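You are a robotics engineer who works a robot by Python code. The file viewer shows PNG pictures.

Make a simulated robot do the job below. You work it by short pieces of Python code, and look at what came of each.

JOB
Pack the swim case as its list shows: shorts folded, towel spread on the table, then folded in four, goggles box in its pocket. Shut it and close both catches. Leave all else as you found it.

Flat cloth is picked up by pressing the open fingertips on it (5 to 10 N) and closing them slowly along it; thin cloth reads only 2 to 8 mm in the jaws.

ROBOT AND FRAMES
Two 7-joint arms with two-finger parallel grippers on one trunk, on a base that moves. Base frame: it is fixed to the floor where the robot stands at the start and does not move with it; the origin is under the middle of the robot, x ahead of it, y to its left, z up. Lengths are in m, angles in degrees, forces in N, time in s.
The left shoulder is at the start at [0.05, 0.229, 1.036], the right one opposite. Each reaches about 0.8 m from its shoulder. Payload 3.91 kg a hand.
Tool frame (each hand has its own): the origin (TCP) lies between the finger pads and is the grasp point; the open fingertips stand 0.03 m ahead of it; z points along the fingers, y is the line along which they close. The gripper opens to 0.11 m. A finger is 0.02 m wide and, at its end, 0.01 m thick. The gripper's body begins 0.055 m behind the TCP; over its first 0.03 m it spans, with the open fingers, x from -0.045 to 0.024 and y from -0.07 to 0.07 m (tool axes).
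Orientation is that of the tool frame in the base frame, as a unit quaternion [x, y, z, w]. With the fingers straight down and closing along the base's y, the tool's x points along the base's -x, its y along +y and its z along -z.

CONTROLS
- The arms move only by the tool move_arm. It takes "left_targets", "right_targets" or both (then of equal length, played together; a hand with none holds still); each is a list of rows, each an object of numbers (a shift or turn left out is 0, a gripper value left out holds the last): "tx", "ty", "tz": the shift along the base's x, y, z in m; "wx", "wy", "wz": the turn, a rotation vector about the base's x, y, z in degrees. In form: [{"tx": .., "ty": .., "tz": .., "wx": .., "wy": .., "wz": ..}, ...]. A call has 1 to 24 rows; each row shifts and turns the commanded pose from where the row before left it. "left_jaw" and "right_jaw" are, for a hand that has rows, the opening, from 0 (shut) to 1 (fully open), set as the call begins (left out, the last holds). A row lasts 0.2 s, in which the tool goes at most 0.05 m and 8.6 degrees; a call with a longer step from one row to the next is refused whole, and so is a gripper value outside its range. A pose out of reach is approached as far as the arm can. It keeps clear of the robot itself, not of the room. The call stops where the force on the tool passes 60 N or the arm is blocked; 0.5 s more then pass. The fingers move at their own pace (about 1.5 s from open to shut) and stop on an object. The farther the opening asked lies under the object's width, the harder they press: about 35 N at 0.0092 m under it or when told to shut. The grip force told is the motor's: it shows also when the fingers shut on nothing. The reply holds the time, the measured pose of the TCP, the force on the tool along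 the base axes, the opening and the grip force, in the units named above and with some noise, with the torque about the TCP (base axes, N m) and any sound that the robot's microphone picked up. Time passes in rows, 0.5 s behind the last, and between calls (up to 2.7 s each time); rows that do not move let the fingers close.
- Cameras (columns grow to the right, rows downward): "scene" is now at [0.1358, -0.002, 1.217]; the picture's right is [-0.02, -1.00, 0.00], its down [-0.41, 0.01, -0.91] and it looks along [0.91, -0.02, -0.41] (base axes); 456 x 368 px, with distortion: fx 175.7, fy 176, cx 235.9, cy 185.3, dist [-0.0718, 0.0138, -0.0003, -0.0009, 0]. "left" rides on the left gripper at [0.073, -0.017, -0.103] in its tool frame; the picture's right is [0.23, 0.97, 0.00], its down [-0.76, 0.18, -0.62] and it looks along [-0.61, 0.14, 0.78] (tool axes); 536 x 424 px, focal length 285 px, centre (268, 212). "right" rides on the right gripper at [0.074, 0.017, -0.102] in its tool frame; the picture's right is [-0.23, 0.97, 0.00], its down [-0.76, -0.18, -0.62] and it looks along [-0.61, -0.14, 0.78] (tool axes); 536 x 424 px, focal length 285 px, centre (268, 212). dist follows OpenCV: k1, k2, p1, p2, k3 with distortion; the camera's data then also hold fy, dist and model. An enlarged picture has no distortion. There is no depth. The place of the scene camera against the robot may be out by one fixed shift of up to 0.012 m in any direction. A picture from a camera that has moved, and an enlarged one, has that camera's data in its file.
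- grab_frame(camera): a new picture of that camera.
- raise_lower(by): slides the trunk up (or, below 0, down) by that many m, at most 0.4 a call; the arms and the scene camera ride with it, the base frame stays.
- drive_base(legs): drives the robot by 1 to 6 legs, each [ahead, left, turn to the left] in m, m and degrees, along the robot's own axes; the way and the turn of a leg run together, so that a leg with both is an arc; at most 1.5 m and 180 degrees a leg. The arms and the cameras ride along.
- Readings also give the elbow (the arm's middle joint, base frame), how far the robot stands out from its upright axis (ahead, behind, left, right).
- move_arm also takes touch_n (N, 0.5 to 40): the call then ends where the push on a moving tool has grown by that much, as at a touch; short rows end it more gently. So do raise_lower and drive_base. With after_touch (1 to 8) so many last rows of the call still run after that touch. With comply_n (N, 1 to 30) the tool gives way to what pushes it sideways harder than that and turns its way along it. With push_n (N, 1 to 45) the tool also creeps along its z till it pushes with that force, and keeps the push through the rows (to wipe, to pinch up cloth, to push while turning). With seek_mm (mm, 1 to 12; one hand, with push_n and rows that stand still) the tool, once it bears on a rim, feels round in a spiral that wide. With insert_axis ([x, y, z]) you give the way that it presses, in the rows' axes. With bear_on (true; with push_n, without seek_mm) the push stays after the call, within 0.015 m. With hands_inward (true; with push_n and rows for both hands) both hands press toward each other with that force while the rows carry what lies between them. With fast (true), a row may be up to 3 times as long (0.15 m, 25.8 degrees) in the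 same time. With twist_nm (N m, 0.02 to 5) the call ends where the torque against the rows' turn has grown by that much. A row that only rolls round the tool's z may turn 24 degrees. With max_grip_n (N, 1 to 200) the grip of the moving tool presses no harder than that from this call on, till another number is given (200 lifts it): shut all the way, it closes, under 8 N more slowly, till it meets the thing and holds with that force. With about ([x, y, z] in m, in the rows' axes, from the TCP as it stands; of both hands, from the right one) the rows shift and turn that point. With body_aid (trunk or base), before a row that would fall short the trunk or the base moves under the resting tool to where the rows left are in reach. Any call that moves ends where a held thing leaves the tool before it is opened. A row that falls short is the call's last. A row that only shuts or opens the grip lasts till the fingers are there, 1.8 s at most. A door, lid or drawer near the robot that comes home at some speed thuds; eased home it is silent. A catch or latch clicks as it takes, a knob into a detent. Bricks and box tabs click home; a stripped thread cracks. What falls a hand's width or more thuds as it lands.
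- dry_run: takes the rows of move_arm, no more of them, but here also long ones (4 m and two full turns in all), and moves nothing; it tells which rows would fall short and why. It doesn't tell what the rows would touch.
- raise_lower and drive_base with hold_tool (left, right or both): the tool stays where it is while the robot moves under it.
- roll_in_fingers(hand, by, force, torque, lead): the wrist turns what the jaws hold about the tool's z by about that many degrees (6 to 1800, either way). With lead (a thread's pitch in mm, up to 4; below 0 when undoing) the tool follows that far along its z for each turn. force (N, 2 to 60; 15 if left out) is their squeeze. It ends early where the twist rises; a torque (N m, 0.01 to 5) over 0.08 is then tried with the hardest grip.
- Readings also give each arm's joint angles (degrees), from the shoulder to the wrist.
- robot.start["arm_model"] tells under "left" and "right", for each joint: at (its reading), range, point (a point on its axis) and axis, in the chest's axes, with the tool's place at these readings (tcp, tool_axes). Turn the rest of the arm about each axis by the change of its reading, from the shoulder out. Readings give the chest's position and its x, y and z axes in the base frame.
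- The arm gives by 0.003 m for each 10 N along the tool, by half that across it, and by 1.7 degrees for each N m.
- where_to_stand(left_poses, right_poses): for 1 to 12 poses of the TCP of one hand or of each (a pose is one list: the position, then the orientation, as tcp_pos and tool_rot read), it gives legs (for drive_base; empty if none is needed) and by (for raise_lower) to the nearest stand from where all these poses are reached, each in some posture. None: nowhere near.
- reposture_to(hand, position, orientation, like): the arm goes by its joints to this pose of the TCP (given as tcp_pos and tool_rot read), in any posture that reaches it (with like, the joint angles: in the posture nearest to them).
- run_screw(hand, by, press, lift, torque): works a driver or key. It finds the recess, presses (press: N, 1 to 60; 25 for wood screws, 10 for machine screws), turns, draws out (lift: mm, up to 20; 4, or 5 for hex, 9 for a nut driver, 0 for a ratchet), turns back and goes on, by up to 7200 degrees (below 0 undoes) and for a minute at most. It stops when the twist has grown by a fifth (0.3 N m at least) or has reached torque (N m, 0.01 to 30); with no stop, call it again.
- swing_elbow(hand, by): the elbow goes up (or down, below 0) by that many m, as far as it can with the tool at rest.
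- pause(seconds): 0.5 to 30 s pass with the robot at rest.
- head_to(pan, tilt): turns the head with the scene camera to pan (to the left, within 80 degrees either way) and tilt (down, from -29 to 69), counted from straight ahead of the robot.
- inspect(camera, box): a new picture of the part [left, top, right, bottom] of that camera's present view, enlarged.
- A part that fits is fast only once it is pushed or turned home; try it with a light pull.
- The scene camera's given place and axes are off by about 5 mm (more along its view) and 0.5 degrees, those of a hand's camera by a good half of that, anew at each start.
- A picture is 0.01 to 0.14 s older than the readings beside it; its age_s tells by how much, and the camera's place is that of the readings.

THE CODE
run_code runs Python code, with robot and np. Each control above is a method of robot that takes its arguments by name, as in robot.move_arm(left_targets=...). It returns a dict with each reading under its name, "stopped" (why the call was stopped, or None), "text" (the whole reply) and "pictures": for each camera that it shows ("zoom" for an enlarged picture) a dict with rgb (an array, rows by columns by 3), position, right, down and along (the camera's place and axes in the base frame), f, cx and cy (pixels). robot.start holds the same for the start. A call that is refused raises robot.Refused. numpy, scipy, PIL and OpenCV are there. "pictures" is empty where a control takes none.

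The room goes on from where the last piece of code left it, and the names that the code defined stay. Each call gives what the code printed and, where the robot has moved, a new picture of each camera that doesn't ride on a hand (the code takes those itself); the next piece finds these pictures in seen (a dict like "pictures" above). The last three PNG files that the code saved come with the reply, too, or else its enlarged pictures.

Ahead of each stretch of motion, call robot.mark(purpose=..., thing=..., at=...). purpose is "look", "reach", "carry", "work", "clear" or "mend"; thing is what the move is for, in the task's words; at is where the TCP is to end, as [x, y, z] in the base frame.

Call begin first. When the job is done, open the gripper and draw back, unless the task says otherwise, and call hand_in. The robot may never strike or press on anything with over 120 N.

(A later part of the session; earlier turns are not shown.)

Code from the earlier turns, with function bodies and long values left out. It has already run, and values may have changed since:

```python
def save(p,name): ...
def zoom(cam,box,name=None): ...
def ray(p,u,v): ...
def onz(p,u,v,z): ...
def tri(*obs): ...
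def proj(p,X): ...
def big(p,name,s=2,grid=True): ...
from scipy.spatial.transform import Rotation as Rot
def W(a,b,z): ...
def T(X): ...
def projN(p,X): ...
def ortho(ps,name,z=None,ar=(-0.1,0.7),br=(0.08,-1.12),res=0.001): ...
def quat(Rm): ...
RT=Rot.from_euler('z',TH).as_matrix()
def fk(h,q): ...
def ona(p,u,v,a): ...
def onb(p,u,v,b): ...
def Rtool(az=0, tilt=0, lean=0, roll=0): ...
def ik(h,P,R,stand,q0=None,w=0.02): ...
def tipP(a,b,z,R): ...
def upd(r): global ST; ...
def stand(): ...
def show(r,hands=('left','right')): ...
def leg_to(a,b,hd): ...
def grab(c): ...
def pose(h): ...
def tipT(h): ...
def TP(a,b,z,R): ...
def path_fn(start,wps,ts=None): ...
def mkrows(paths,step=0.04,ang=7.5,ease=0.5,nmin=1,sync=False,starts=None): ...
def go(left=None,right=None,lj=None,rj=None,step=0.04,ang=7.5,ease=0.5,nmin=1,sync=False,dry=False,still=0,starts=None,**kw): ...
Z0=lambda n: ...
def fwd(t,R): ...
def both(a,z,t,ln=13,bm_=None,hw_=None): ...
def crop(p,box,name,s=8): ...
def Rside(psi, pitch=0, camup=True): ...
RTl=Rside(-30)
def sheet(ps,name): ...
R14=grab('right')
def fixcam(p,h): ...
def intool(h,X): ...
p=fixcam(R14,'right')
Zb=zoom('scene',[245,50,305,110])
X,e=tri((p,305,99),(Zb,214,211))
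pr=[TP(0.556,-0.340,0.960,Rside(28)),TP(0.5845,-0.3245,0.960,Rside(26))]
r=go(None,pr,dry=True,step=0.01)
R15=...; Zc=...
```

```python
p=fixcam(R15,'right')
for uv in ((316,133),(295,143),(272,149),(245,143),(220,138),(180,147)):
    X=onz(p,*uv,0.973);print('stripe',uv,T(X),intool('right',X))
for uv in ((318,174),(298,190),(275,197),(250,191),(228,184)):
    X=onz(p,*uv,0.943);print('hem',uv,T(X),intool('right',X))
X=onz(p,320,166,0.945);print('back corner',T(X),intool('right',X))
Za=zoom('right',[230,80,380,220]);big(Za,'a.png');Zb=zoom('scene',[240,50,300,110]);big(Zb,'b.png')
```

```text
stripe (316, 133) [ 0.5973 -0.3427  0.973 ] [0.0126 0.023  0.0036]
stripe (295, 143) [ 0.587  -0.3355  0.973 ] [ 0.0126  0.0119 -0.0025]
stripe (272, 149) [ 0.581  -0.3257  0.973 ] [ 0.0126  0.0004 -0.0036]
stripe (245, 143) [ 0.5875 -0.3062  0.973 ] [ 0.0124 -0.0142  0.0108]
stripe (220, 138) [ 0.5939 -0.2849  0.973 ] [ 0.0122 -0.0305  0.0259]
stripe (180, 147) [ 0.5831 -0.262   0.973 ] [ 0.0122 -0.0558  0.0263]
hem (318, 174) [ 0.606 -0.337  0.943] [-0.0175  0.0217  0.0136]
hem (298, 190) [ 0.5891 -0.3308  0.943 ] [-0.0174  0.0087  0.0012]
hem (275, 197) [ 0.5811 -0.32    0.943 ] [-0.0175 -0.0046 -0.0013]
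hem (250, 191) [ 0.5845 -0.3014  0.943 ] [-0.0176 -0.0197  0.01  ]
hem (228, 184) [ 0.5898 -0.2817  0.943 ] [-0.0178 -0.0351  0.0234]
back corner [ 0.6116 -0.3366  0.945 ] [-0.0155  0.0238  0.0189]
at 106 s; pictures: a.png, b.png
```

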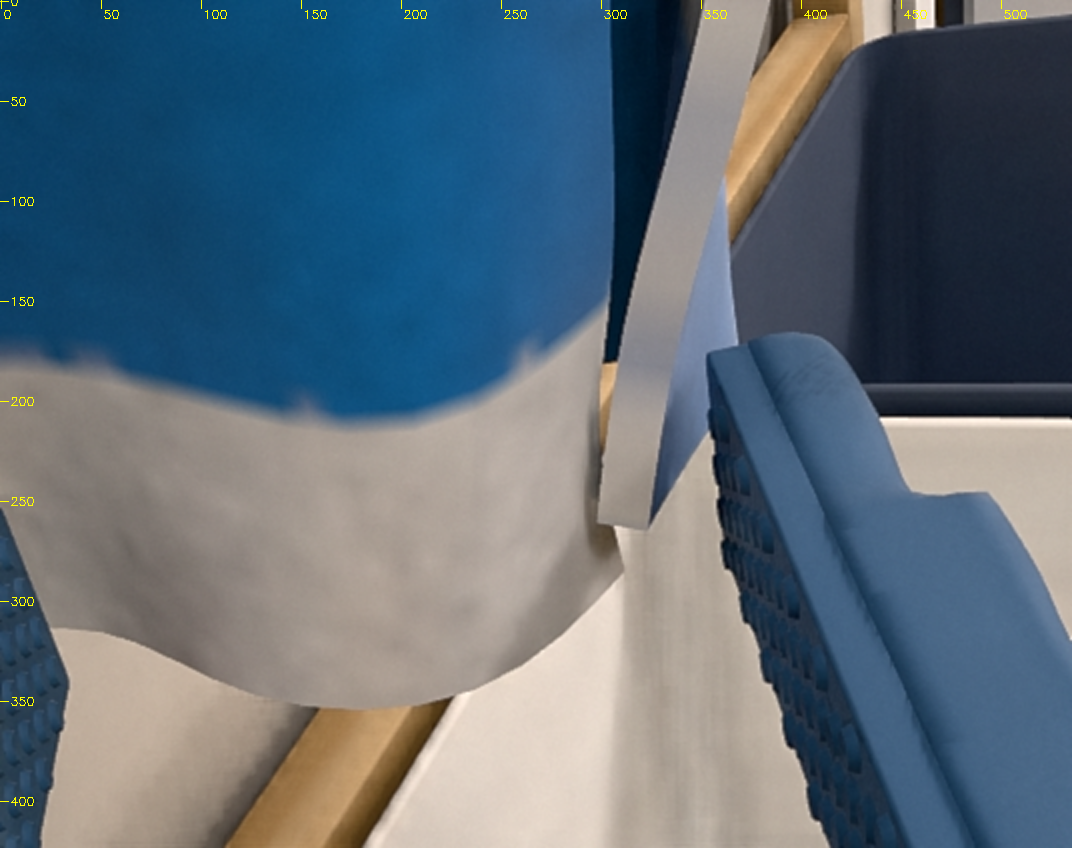

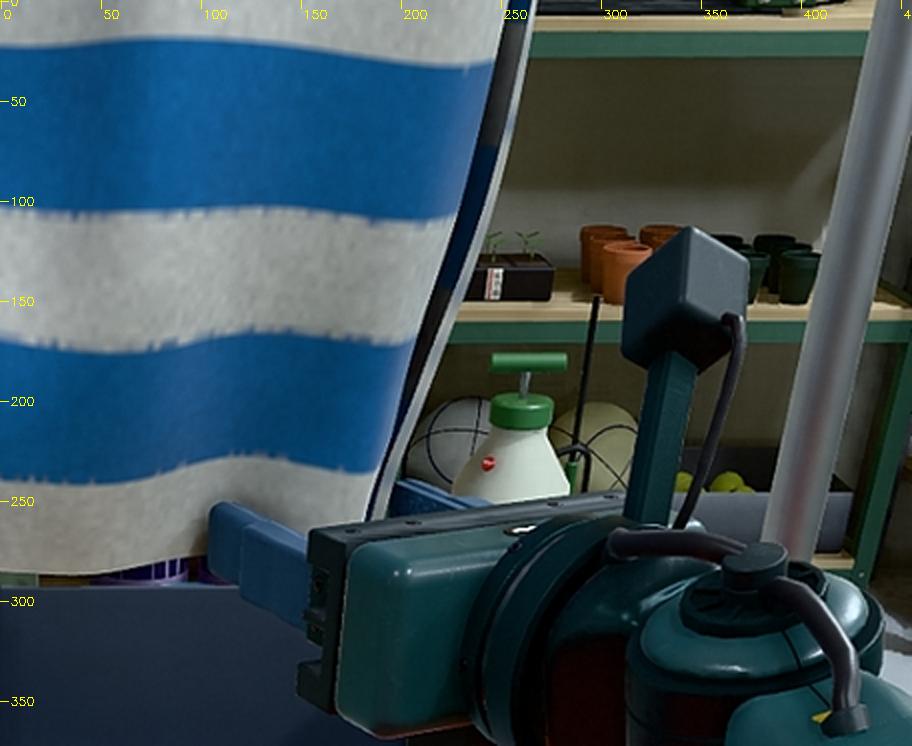

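```python
robot.mark(purpose='mend',thing='towel, part the two flaps',at=list(tipP(0.538,-0.335,0.96,Rside(28))))
go([TP(0.525,-0.080,0.968,RTl)],[TP(0.538,-0.335,0.960,Rside(28))],step=0.015,still=4)
R16=grab('right');big(R16,'a.png');Zb=zoom('scene',[235,50,295,110]);big(Zb,'b.png');L16=grab('left');big(L16,'c.png')
```

```text
t 107.5 stopped None stand (np.float64(-0.2688), np.float64(-0.241), np.float64(0.2), 0.9796)
  left tcp [ 0.4989 -0.0644  0.9684] tip [ 0.5249 -0.0793  0.9683] z [ 0.87 -0.5  -0.  ] F [0.2 1.6 1.4] w 0.0059 gf 23.1 q [97.8, 30.4, -109.6, 56.1, -112.1, -11.1, 36.0]
  right tcp [ 0.5115 -0.3492  0.9598] tip [ 0.538  -0.3352  0.9597] z [ 0.89  0.46 -0.  ] F [0.1 0.8 0.6] w 0.0595 gf 0.0 q [78.5, 20.8, -67.7, 52.4, -114.8, 7.6, 4.9]
  > left joints allow a turn about the tool's z of: [240.0, -140.0]
  > right joints allow a turn about the tool's z of: [240.0, -240.0]
at 108 s; pictures: scene, a.png, b.png, c.png
```

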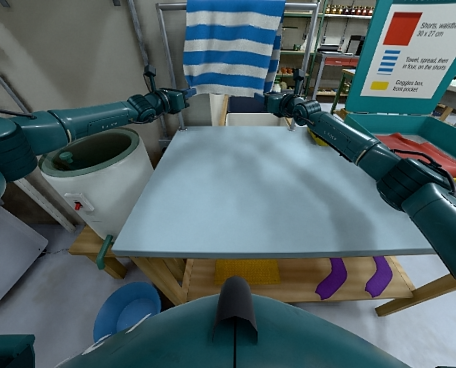

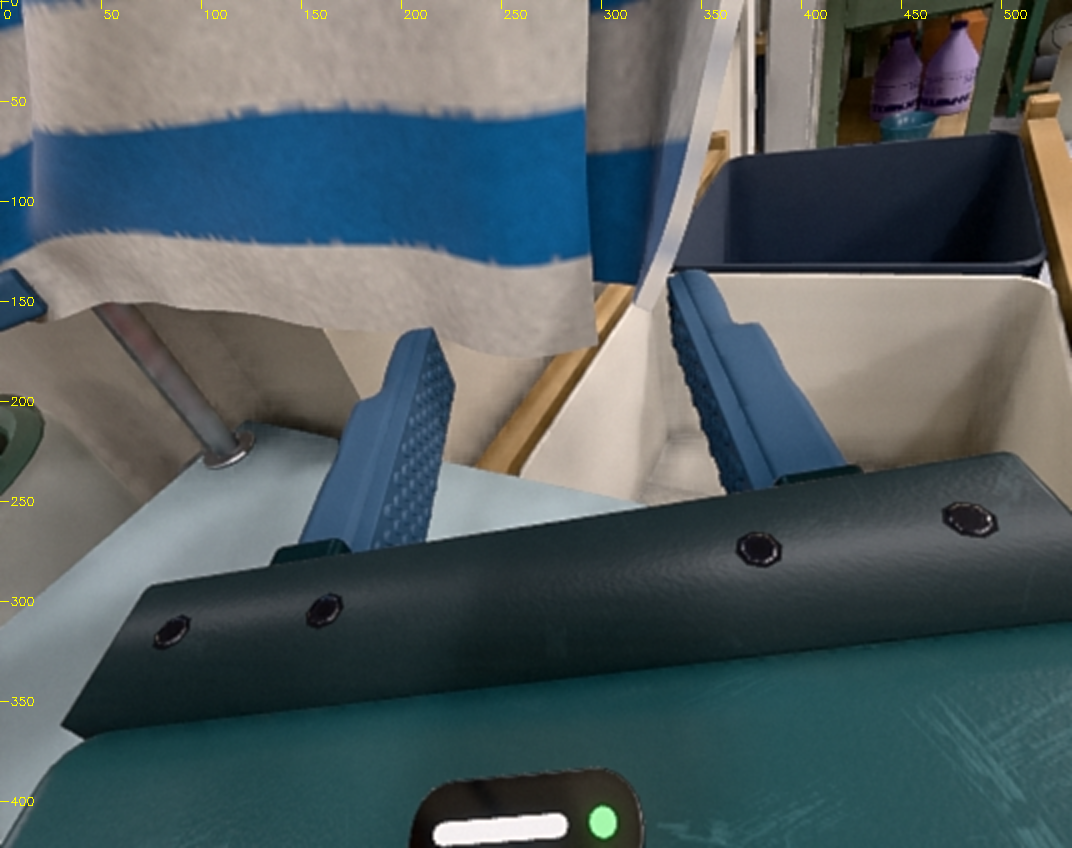

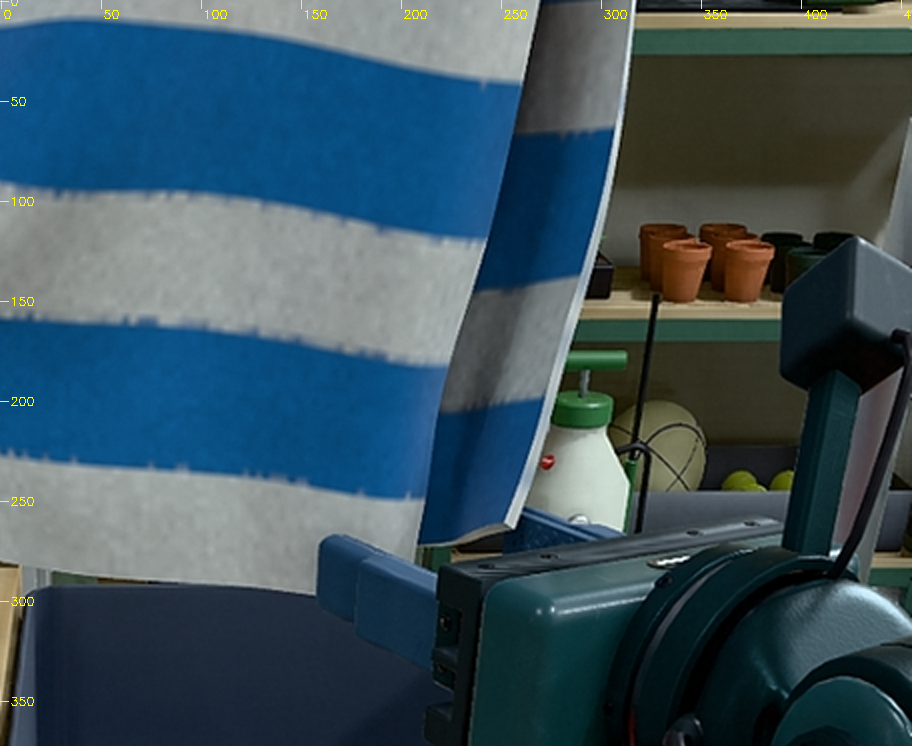

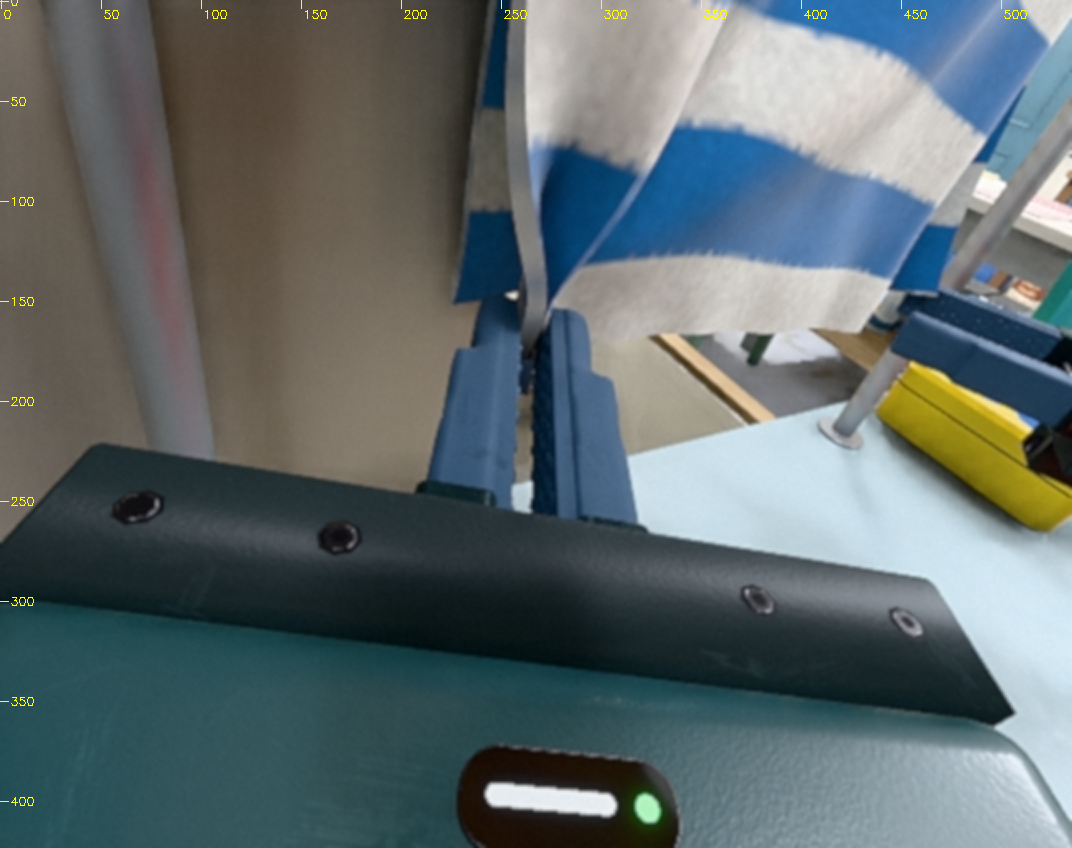

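```python
p=fixcam(R16,'right');pl_=fixcam(L16,'left')
for n,o in(('front corner',((p,298,172),(pl_,431,164))),('front stripe',((p,295,127),(pl_,444,137))),('front stripe S',((p,295,127),(Zb,211,249))),('back corner S',((p,321,153),(Zb,255,263))),('back stripe S',((p,343,69),(Zb,271,198))),('back stripe L',((p,343,69),(pl_,477,113))),('back corner L',((p,321,153),(pl_,468,145)))):
    X,e=tri(*o);print(n,T(X),e,intool('right',X))
Za=zoom('right',[240,80,390,220]);big(Za,'a.png');Zc=zoom('left',[410,90,510,190]);big(Zc,'c.png')
```

```text
front corner [ 0.5628 -0.3318  0.9334] [0.0064, 0.0064] [-0.0263  0.0084  0.0236]
front stripe [ 0.5668 -0.334   0.9633] [0.0051, 0.0051] [0.0036 0.0123 0.0261]
front stripe S [ 0.5626 -0.338   0.9683] [0.0025, 0.0025] [0.0086 0.0139 0.0204]
back corner S [ 0.5382 -0.362   0.9664] [0.003, 0.003] [ 0.0066  0.0239 -0.0123]
back stripe S [ 0.5498 -0.3702  0.999 ] [0.0024, 0.0024] [ 0.0391  0.0365 -0.0059]
back stripe L [ 0.5637 -0.365   0.9923] [0.0052, 0.0052] [0.0325 0.0384 0.0088]
back corner L [ 0.5485 -0.356   0.9601] [0.0029, 0.0029] [ 0.0003  0.0232 -0.0004]
at 108 s; pictures: a.png, c.png
```

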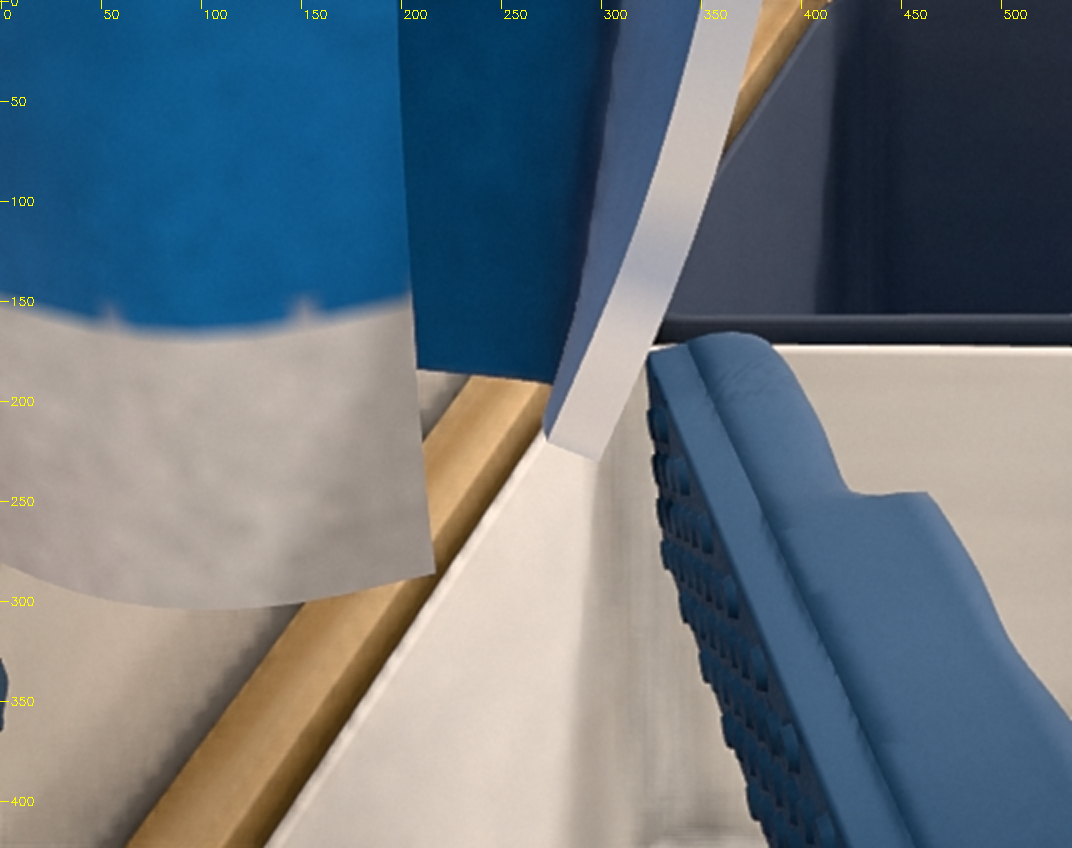

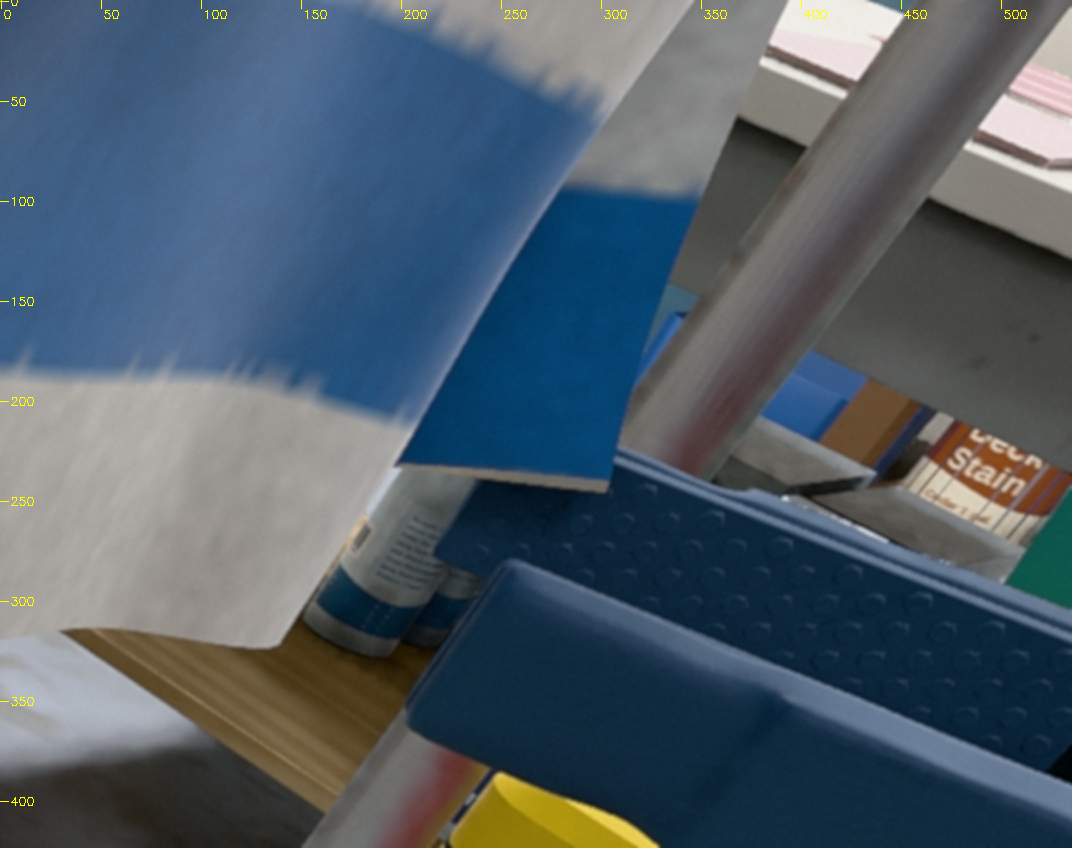

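```python
robot.mark(purpose='reach',thing='towel, right front corner',at=list(tipP(0.575,-0.31,0.943,Rside(28))))
go(None,[TP(0.538,-0.337,0.942,Rside(28))],step=0.009,still=5)
R17=grab('right');L17=grab('left');big(R17,'a.png');Zb=zoom('scene',[235,55,295,115]);big(Zb,'b.png');Zc=zoom('left',[410,100,510,200]);big(Zc,'c.png')
```

```text
t 109.7 stopped None stand (np.float64(-0.2688), np.float64(-0.241), np.float64(0.2), 0.9796)
  right tcp [ 0.5116 -0.3521  0.9423] tip [ 0.5381 -0.3379  0.9423] z [ 0.88  0.47 -0.  ] F [0.1 0.6 0.8] w 0.0595 gf 0.1 q [79.5, 21.8, -74.2, 51.7, -107.4, 3.2, 2.1]
  > right joints allow a turn about the tool's z of: [240.0, -230.0]
at 111 s; pictures: scene, a.png, b.png, c.png
```

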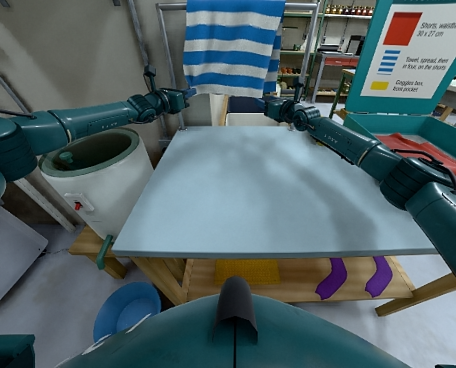

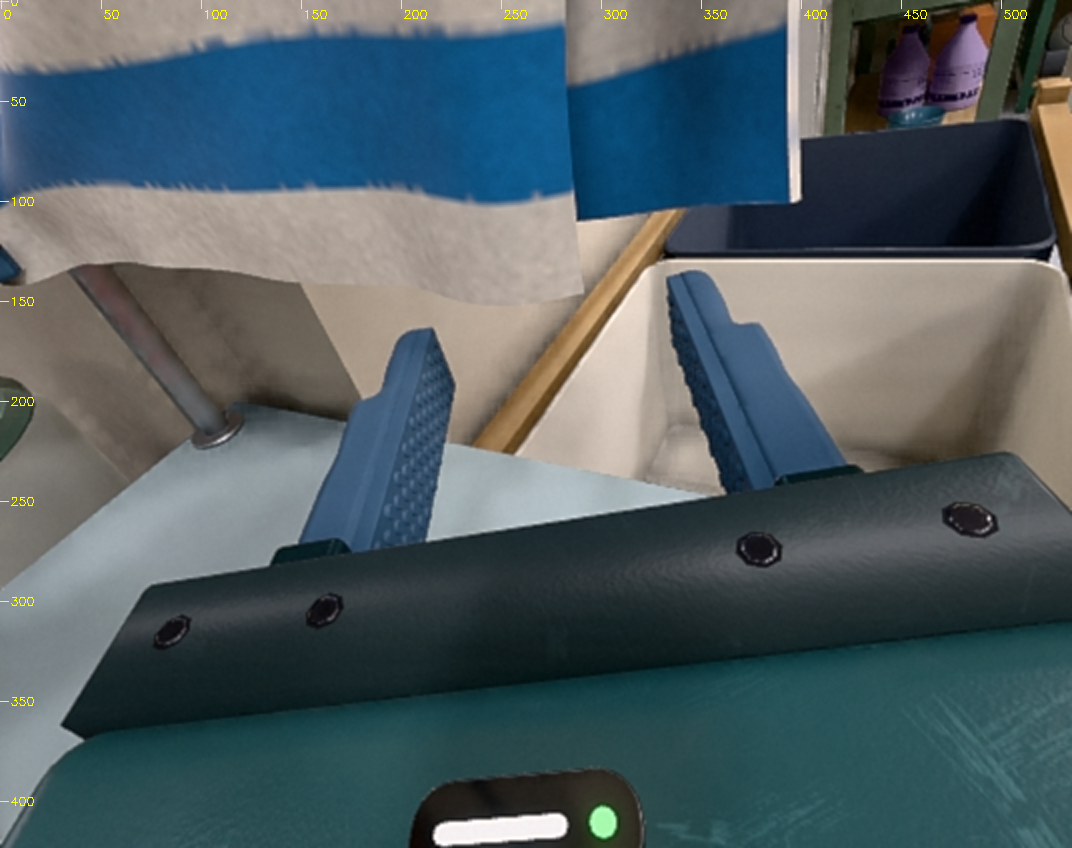

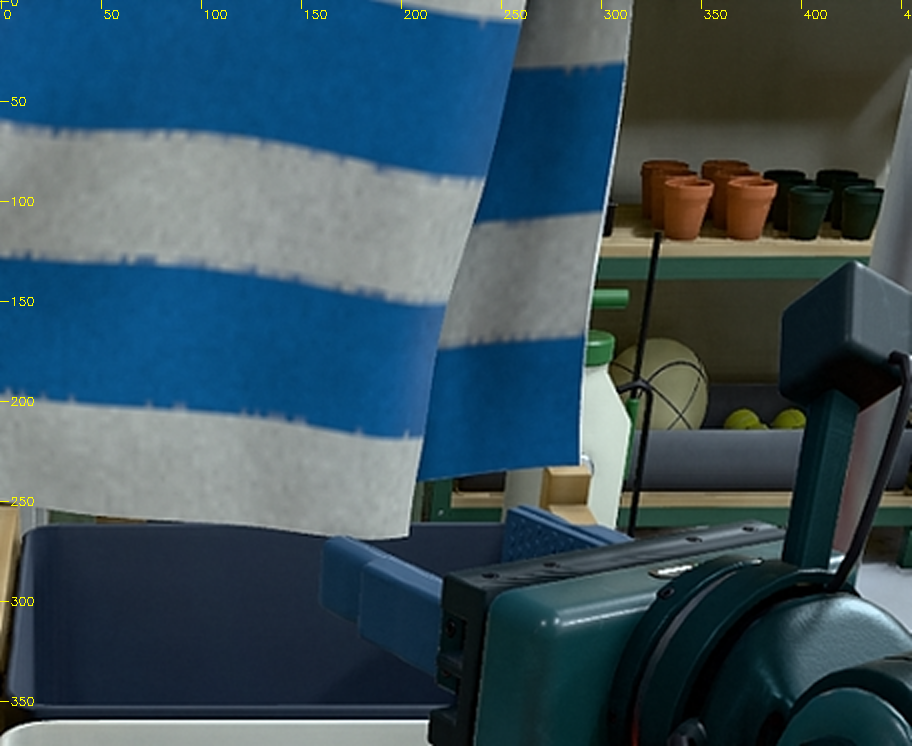

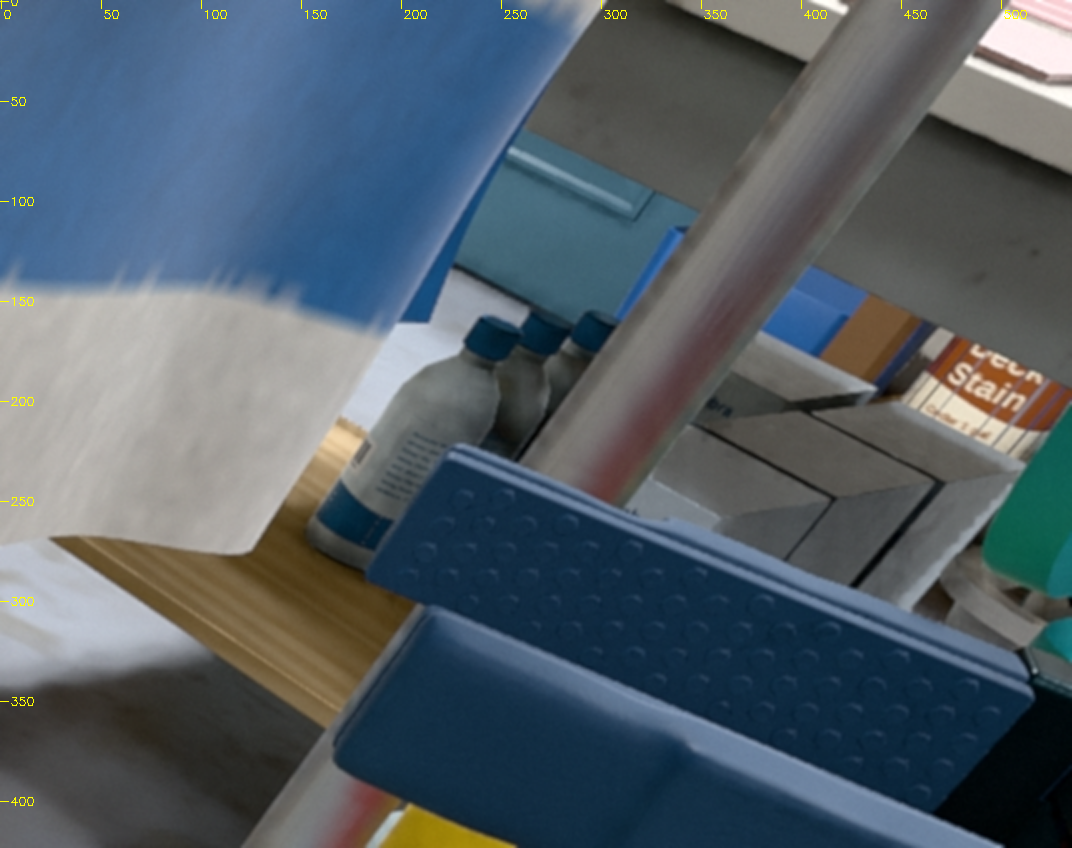

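```python
p=fixcam(R17,'right');Zc_=fixcam(Zc,'left')
for n,o in(('front corner S',((p,291,146),(Zb,204,268))),('front corner L',((p,291,146),(Zc_,122,276))),('stripe S',((p,286,95),(Zb,211,218))),('stripe L',((p,286,95),(Zc_,192,166))),('corner own',((p,291,146),(fixcam(R16,'right'),298,172))),('back corner S',((p,394,101),(Zb,289,232))),('back corner L',((p,394,101),(Zc_,214,161)))):
    X,e=tri(*o);print(n,T(X),e,intool('right',X))
for uv in ((291,146),(270,151),(245,152),(200,144),(150,141),(100,134)):
    X=onz(p,*uv,0.936);print('hem',uv,T(X),intool('right',X))
for uv in ((394,101),(340,104),(290,110)):
    X=onz(p,*uv,0.955);print('back hem',uv,T(X),intool('right',X))
```

```text
front corner S [ 0.5616 -0.3361  0.9395] [0.0025, 0.0025] [-0.0027  0.0096  0.0216]
front corner L [ 0.5667 -0.3301  0.9309] [0.0074, 0.0074] [-0.0113  0.0066  0.0289]
stripe S [ 0.5622 -0.3383  0.9686] [0.0024, 0.0024] [0.0264 0.0118 0.021 ]
stripe L [ 0.5673 -0.3336  0.9624] [0.0067, 0.0067] [0.0201 0.0101 0.0277]
corner own [ 0.5629 -0.3344  0.9412] [0.0004, 0.0004] [-0.001   0.0087  0.0236]
back corner S [ 0.5705 -0.3899  0.9591] [0.003, 0.003] [0.0166 0.0612 0.004 ]
back corner L [ 0.5852 -0.386   0.9511] [0.005, 0.005] [0.0087 0.0648 0.0188]
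hem (291, 146) [ 0.5726 -0.3294  0.936 ] [-0.0062  0.0089  0.0345]
hem (270, 151) [ 0.5656 -0.3178  0.936 ] [-0.0062 -0.0047  0.0337]
hem (245, 152) [ 0.563  -0.3001  0.936 ] [-0.0061 -0.0215  0.0399]
hem (200, 144) [ 0.5718 -0.2529  0.936 ] [-0.0059 -0.0589  0.07  ]
hem (150, 141) [ 0.5745 -0.192   0.936 ] [-0.0057 -0.1113  0.1012]
hem (100, 134) [ 0.5868 -0.0975  0.936 ] [-0.0053 -0.1887  0.1567]
back hem (394, 101) [ 0.589  -0.3861  0.955 ] [0.0125 0.0666 0.022 ]
back hem (340, 104) [ 0.5885 -0.3573  0.955 ] [0.0126 0.041  0.0352]
back hem (290, 110) [ 0.5827 -0.3279  0.955 ] [0.0128 0.0124 0.044 ]
at 111 s; pictures: none, as the robot has not moved
```

```python
pr=[TP(0.538,-0.323,0.947,Rside(28)),TP(0.573,-0.3045,0.950,Rside(28))]
r=go(None,pr,dry=True,step=0.012)
if 'every row' in r['text']:
    go(None,pr,step=0.012,ease=0.3,still=1)
    R18=grab('right');big(R18,'b.png');Zc=zoom('left',[400,100,500,200]);big(Zc,'c.png')
```

```text
dry 6 every row is in reach
t 113.1 stopped None stand (np.float64(-0.2688), np.float64(-0.241), np.float64(0.2), 0.9806)
  right tcp [ 0.5467 -0.3178  0.9491] tip [ 0.5733 -0.3039  0.9492] z [0.89 0.47 0.  ] F [0.1 0.8 0.7] w 0.0595 gf 0.0 q [78.1, 3.4, -46.7, 26.2, -70.3, 13.4, -62.3]
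  > right joints allow a turn about the tool's z of: [300.0, -110.0]
at 114 s; pictures: scene, b.png, c.png
```

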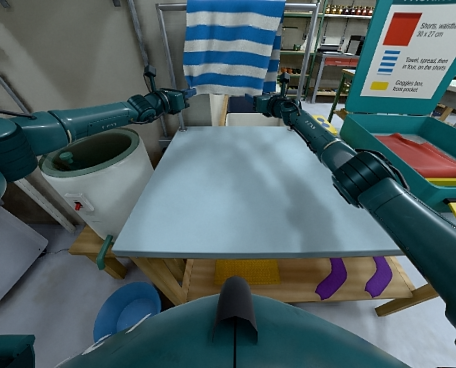

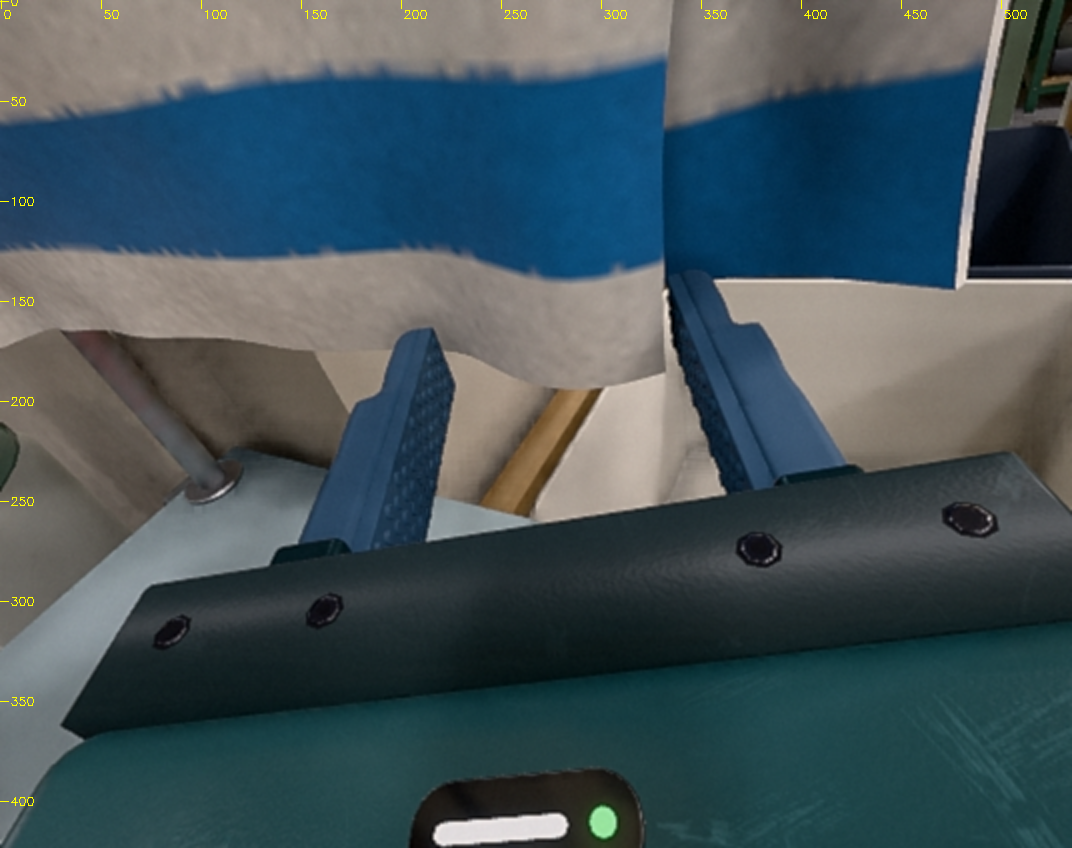

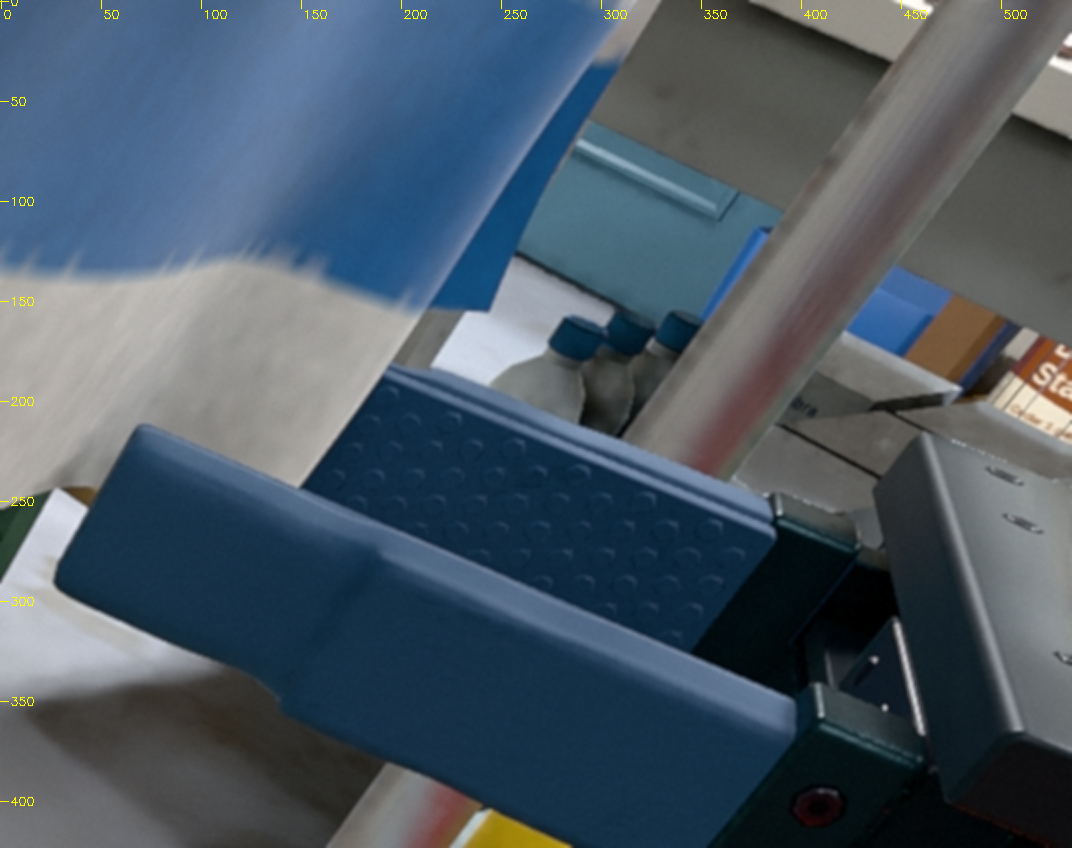

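```python
go(None,[TP(0.577,-0.304,0.950,Rside(28))],rj=0,max_grip_n=40,nmin=2,still=3)
big(grab('right'),'c.png')
robot.mark(purpose='carry',thing='towel, off the rail',at=list(W(0.2,-0.24,1.38)))
def tw(a,z,pitch,hw,bm=-0.235,psi=30):
    return TP(a,bm+hw,z,fwd(-pitch,Rside(-psi))),TP(a,bm-hw,z,fwd(-pitch,Rside(psi)))
pl=[TP(0.455,-0.105,1.005,fwd(-18,Rside(-30)))];pr=[TP(0.455,-0.335,0.995,fwd(-18,Rside(30)))]
r=go(pl,pr,dry=True)
if 'every row' in r['text']:
    go(pl,pr,step=0.025)
    print('elbows',T(ST['left_elbow']),T(ST['right_elbow']))
    big(grab('left'),'a.png');big(grab('right'),'b.png')
```

```text
t 115.3 stopped None stand (np.float64(-0.2688), np.float64(-0.241), np.float64(0.2), 0.9807)
  right tcp [ 0.55   -0.3171  0.951 ] tip [ 0.5764 -0.3028  0.951 ] z [ 0.88  0.48 -0.  ] F [-0.3  3.1  0.9] w 0.0056 gf 10.1 q [79.6, 0.7, -40.7, 20.2, -67.2, 16.7, -72.0]
  > right joints allow a turn about the tool's z of: [280.0, -100.0]
dry 4 every row is in reach
t 117.5 stopped None stand (np.float64(-0.2688), np.float64(-0.241), np.float64(0.2), 0.9802)
  left tcp [ 0.4308 -0.092   1.0129] tip [ 0.4554 -0.1072  1.0049] z [ 0.82 -0.51 -0.27] F [ 0.6 -2.9  0.9] w 0.0059 gf 23.3 q [130.2, 25.0, -146.6, 76.6, -102.5, -8.5, 65.9]
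  right tcp [ 0.4304 -0.3485  1.0021] tip [ 0.4552 -0.3335  0.9942] z [ 0.82  0.5  -0.26] F [0.2 5.5 0.6] w 0.0038 gf 35.1 q [88.0, 34.0, -73.2, 77.8, -116.5, 32.4, 30.3]
  > left joints allow a turn about the tool's z of: [290.0, -110.0]
  > right joints allow a turn about the tool's z of: [190.0, -290.0]
elbows [0.0078 0.1098 1.152 ] [ 0.0475 -0.6269  0.977 ]
at 118 s; pictures: scene, c.png, a.png, b.png
```

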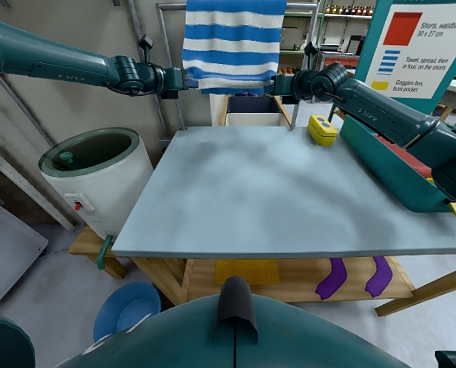

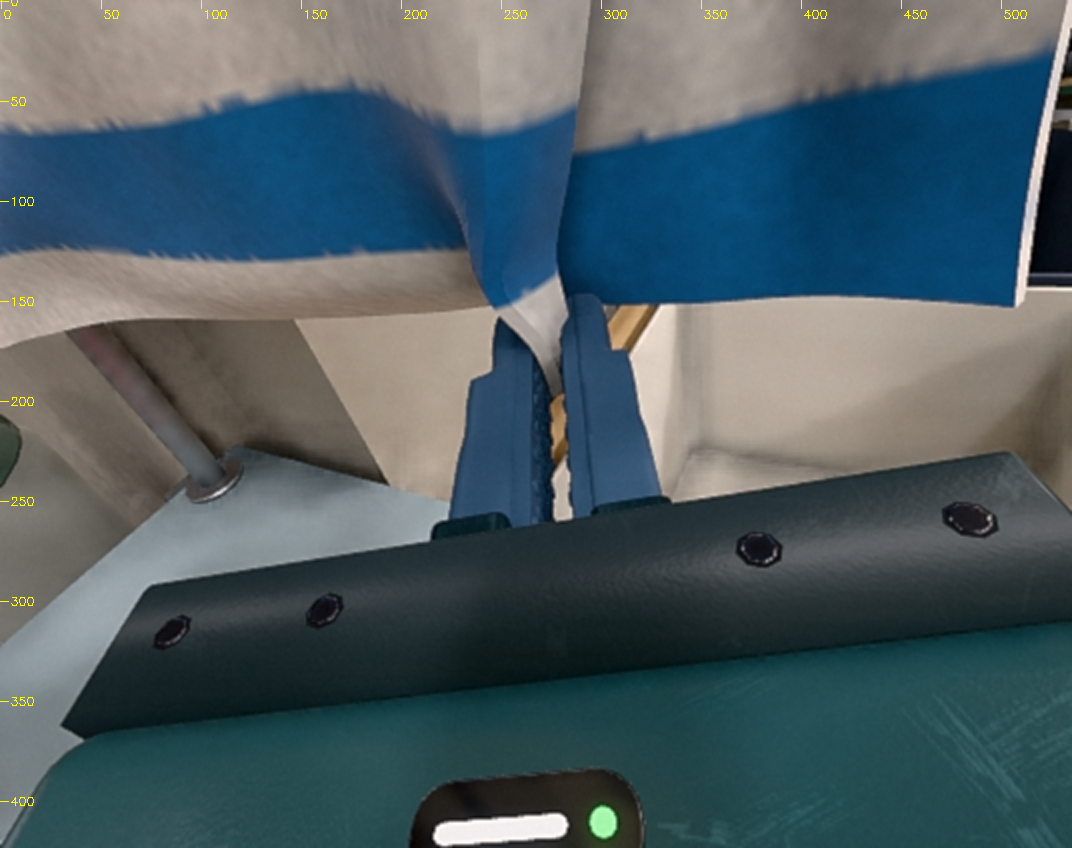

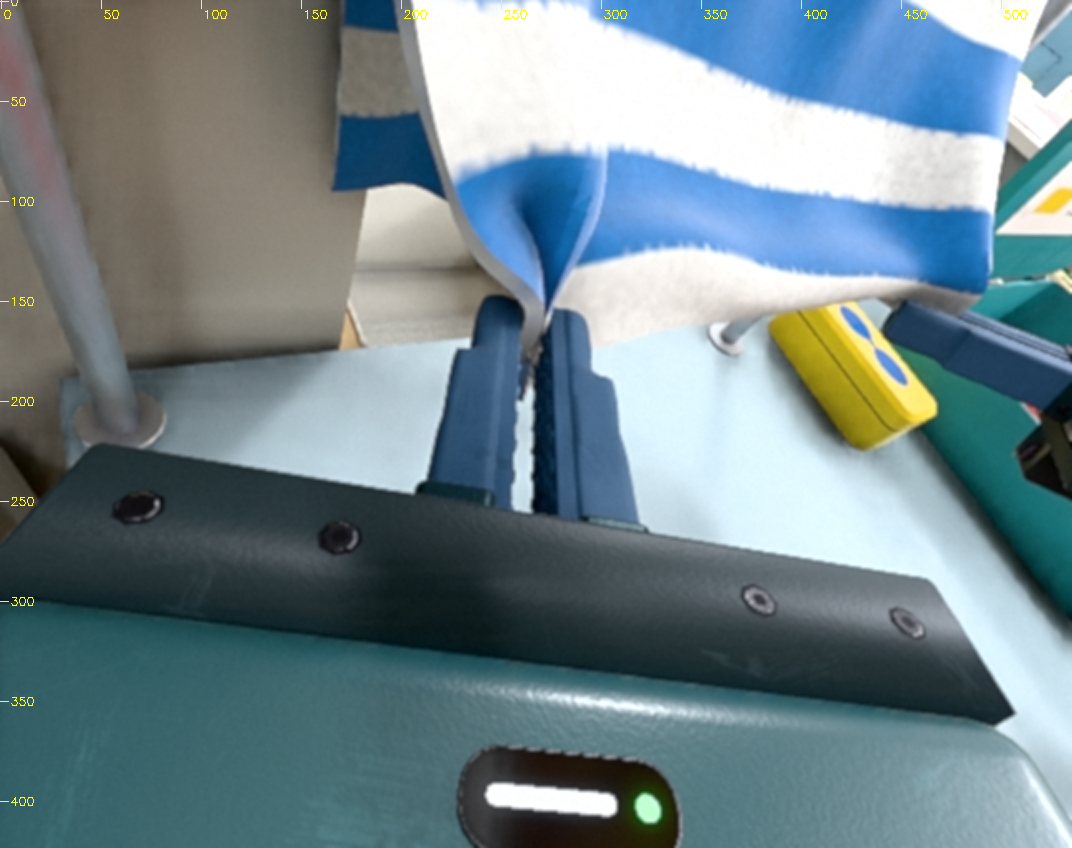

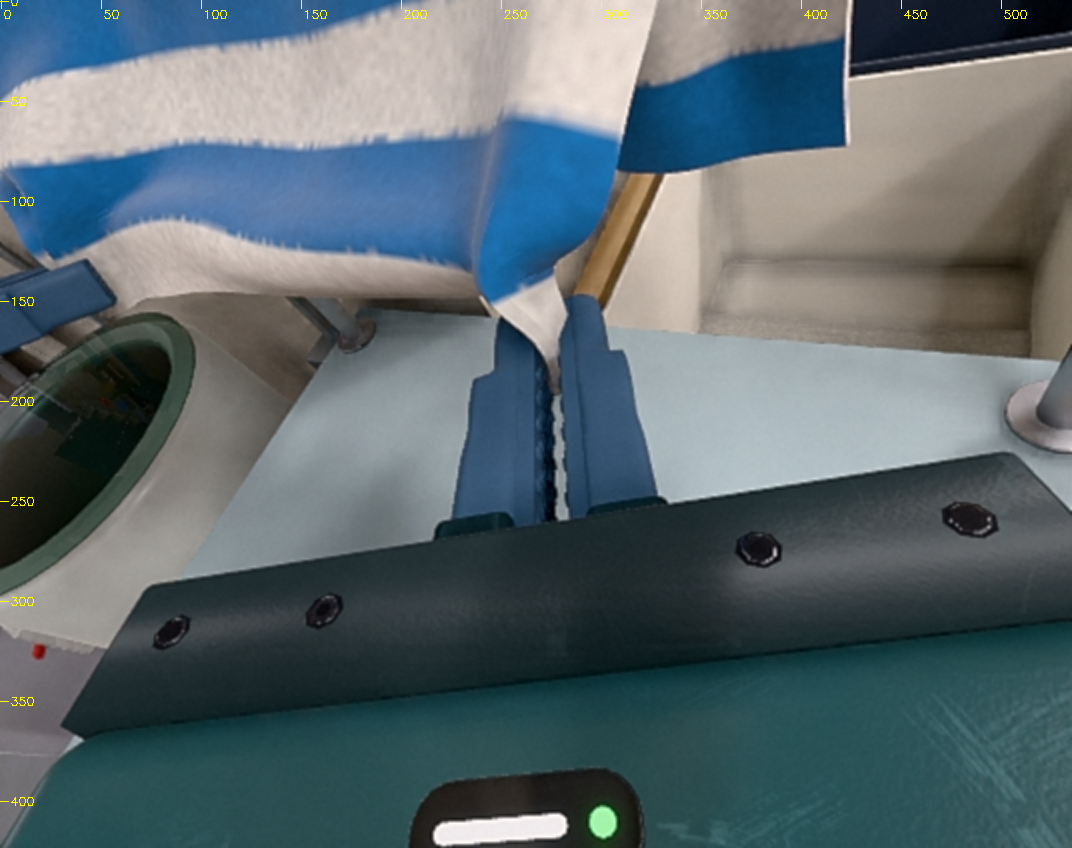

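```python
def Ry(t): return RT@Rot.from_euler('y',t,degrees=True).as_matrix()@RT.T
def Rz(t): return Rot.from_euler('z',t,degrees=True).as_matrix()
def pair(ac,bc,z,phi,th,psi=30,hw=0.1105):
    c,s=np.cos(np.radians(phi)),np.sin(np.radians(phi))
    return (TP(ac-s*hw,bc+c*hw,z,Rz(phi)@Ry(th)@Rside(-psi)),TP(ac+s*hw,bc-c*hw,z-0.002,Rz(phi)@Ry(th)@Rside(psi)))
q0={'left':[100,20,-100,70,-90,60,60],'right':[100,20,-100,70,-90,60,60]}
def chk(pp,st):
    out=[]
    for h,(P,R) in zip(('left','right'),pp):
        q,e,ea,el,wr=ik(h,P,R,st,q0[h]);out.append((q.astype(int).tolist(),e,ea,wr.tolist()))
    return out
for hd in (35,45,55):
    for b0 in (-0.40,-0.48,-0.55):
        print('start',hd,b0,chk(pair(0.185,-0.01,1.355,90,35,22),(-0.272,b0,hd,1.22)))
    for b0 in (-0.60,-0.68,-0.76):
        print('end  ',hd,b0,chk(pair(0.185,-0.555,0.825,90,80,22),(-0.272,b0,hd,1.22)))
```

```text
start 35 -0.4 [([140, 20, -101, 97, -101, 102, 109], 0.0, 0.0, [0.34, 0.03, 0.25]), ([111, 0, -66, 8, -57, 83, -47], 0.0259, 7.0, [0.61, -0.19, 0.23])]
start 35 -0.48 [([136, 28, -102, 95, -108, 97, 100], 0.0, 0.0, [0.39, 0.1, 0.25]), ([109, -6, -67, 8, -57, 70, -45], 0.0534, 13.9, [0.62, -0.13, 0.21])]
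start 35 -0.55 [([133, 34, -103, 89, -112, 91, 92], 0.0, 0.0, [0.43, 0.15, 0.25]), ([108, -10, -75, 8, -50, 59, -44], 0.0833, 19.9, [0.61, -0.08, 0.19])]
end   35 -0.6 [([63, -13, -107, 92, -141, 86, 167], 0.0, 0.0, [0.22, -0.14, -0.19]), ([70, 45, -94, 62, -70, 75, -46], 0.0, 0.0, [0.54, -0.36, -0.2])]
end   35 -0.68 [([63, 1, -103, 100, -143, 84, 160], 0.0, 0.0, [0.27, -0.08, -0.19]), ([70, 31, -91, 48, -72, 77, -45], 0.0, 0.0, [0.58, -0.3, -0.2])]
end   35 -0.76 [([64, 13, -101, 104, -143, 79, 153], 0.0, 0.0, [0.31, -0.01, -0.19]), ([71, 5, -86, 8, -74, 84, -58], 0.0003, 0.1, [0.63, -0.23, -0.2])]
start 45 -0.4 [([138, 9, -99, 88, -101, 95, 106], 0.0, 0.0, [0.34, -0.03, 0.25]), ([112, 10, -66, 8, -60, 90, -46], 0.0067, 1.8, [0.61, -0.3, 0.25])]
start 45 -0.48 [([134, 16, -101, 85, -106, 90, 97], 0.0, 0.0, [0.4, 0.03, 0.25]), ([110, 5, -70, 8, -57, 77, -45], 0.0324, 8.6, [0.62, -0.24, 0.23])]
start 45 -0.55 [([130, 20, -103, 79, -109, 84, 89], 0.0, 0.0, [0.45, 0.08, 0.25]), ([109, 0, -72, 8, -56, 66, -43], 0.0595, 15.0, [0.62, -0.19, 0.21])]
end   45 -0.6 [([56, -20, -105, 86, -145, 86, 156], 0.0, 0.0, [0.19, -0.18, -0.19]), ([70, 62, -98, 74, -66, 69, -45], 0.0, 0.0, [0.47, -0.45, -0.2])]
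end   45 -0.68 [([64, -9, -106, 93, -141, 80, 154], 0.0, 0.0, [0.25, -0.12, -0.19]), ([69, 49, -94, 64, -69, 71, -40], 0.0, 0.0, [0.52, -0.4, -0.2])]
end   45 -0.76 [([66, 3, -103, 96, -140, 75, 147], 0.0, 0.0, [0.31, -0.07, -0.19]), ([69, 34, -90, 47, -70, 75, -41], 0.0, 0.0, [0.58, -0.34, -0.2])]
start 55 -0.4 [([137, -1, -96, 79, -101, 89, 101], 0.0, 0.0, [0.33, -0.09, 0.25]), ([109, 34, -66, 38, -62, 86, -32], 0.0, 0.0, [0.56, -0.4, 0.25])]
start 55 -0.48 [([132, 4, -99, 75, -104, 83, 93], 0.0, 0.0, [0.4, -0.04, 0.25]), ([112, 15, -66, 8, -65, 84, -44], 0.0133, 3.6, [0.6, -0.35, 0.24])]
start 55 -0.55 [([129, 6, -101, 67, -106, 77, 85], 0.0, 0.0, [0.46, -0.0, 0.25]), ([110, 11, -68, 8, -63, 73, -43], 0.0381, 10.0, [0.61, -0.31, 0.22])]
end   55 -0.6 [([39, -20, -96, 85, -161, 87, 136], 0.0122, 3.3, [0.17, -0.19, -0.2]), ([73, 78, -107, 82, -62, 62, -46], 0.0, 0.0, [0.38, -0.53, -0.2])]
end   55 -0.68 [([64, -18, -108, 86, -139, 76, 148], 0.0, 0.0, [0.22, -0.17, -0.19]), ([70, 66, -99, 75, -64, 65, -40], 0.0, 0.0, [0.45, -0.48, -0.2])]
end   55 -0.76 [([67, -7, -105, 88, -137, 71, 141], 0.0, 0.0, [0.29, -0.12, -0.19]), ([68, 53, -93, 62, -67, 69, -37], 0.0, 0.0, [0.51, -0.44, -0.2])]
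at 118 s; pictures: none, as the robot has not moved
```

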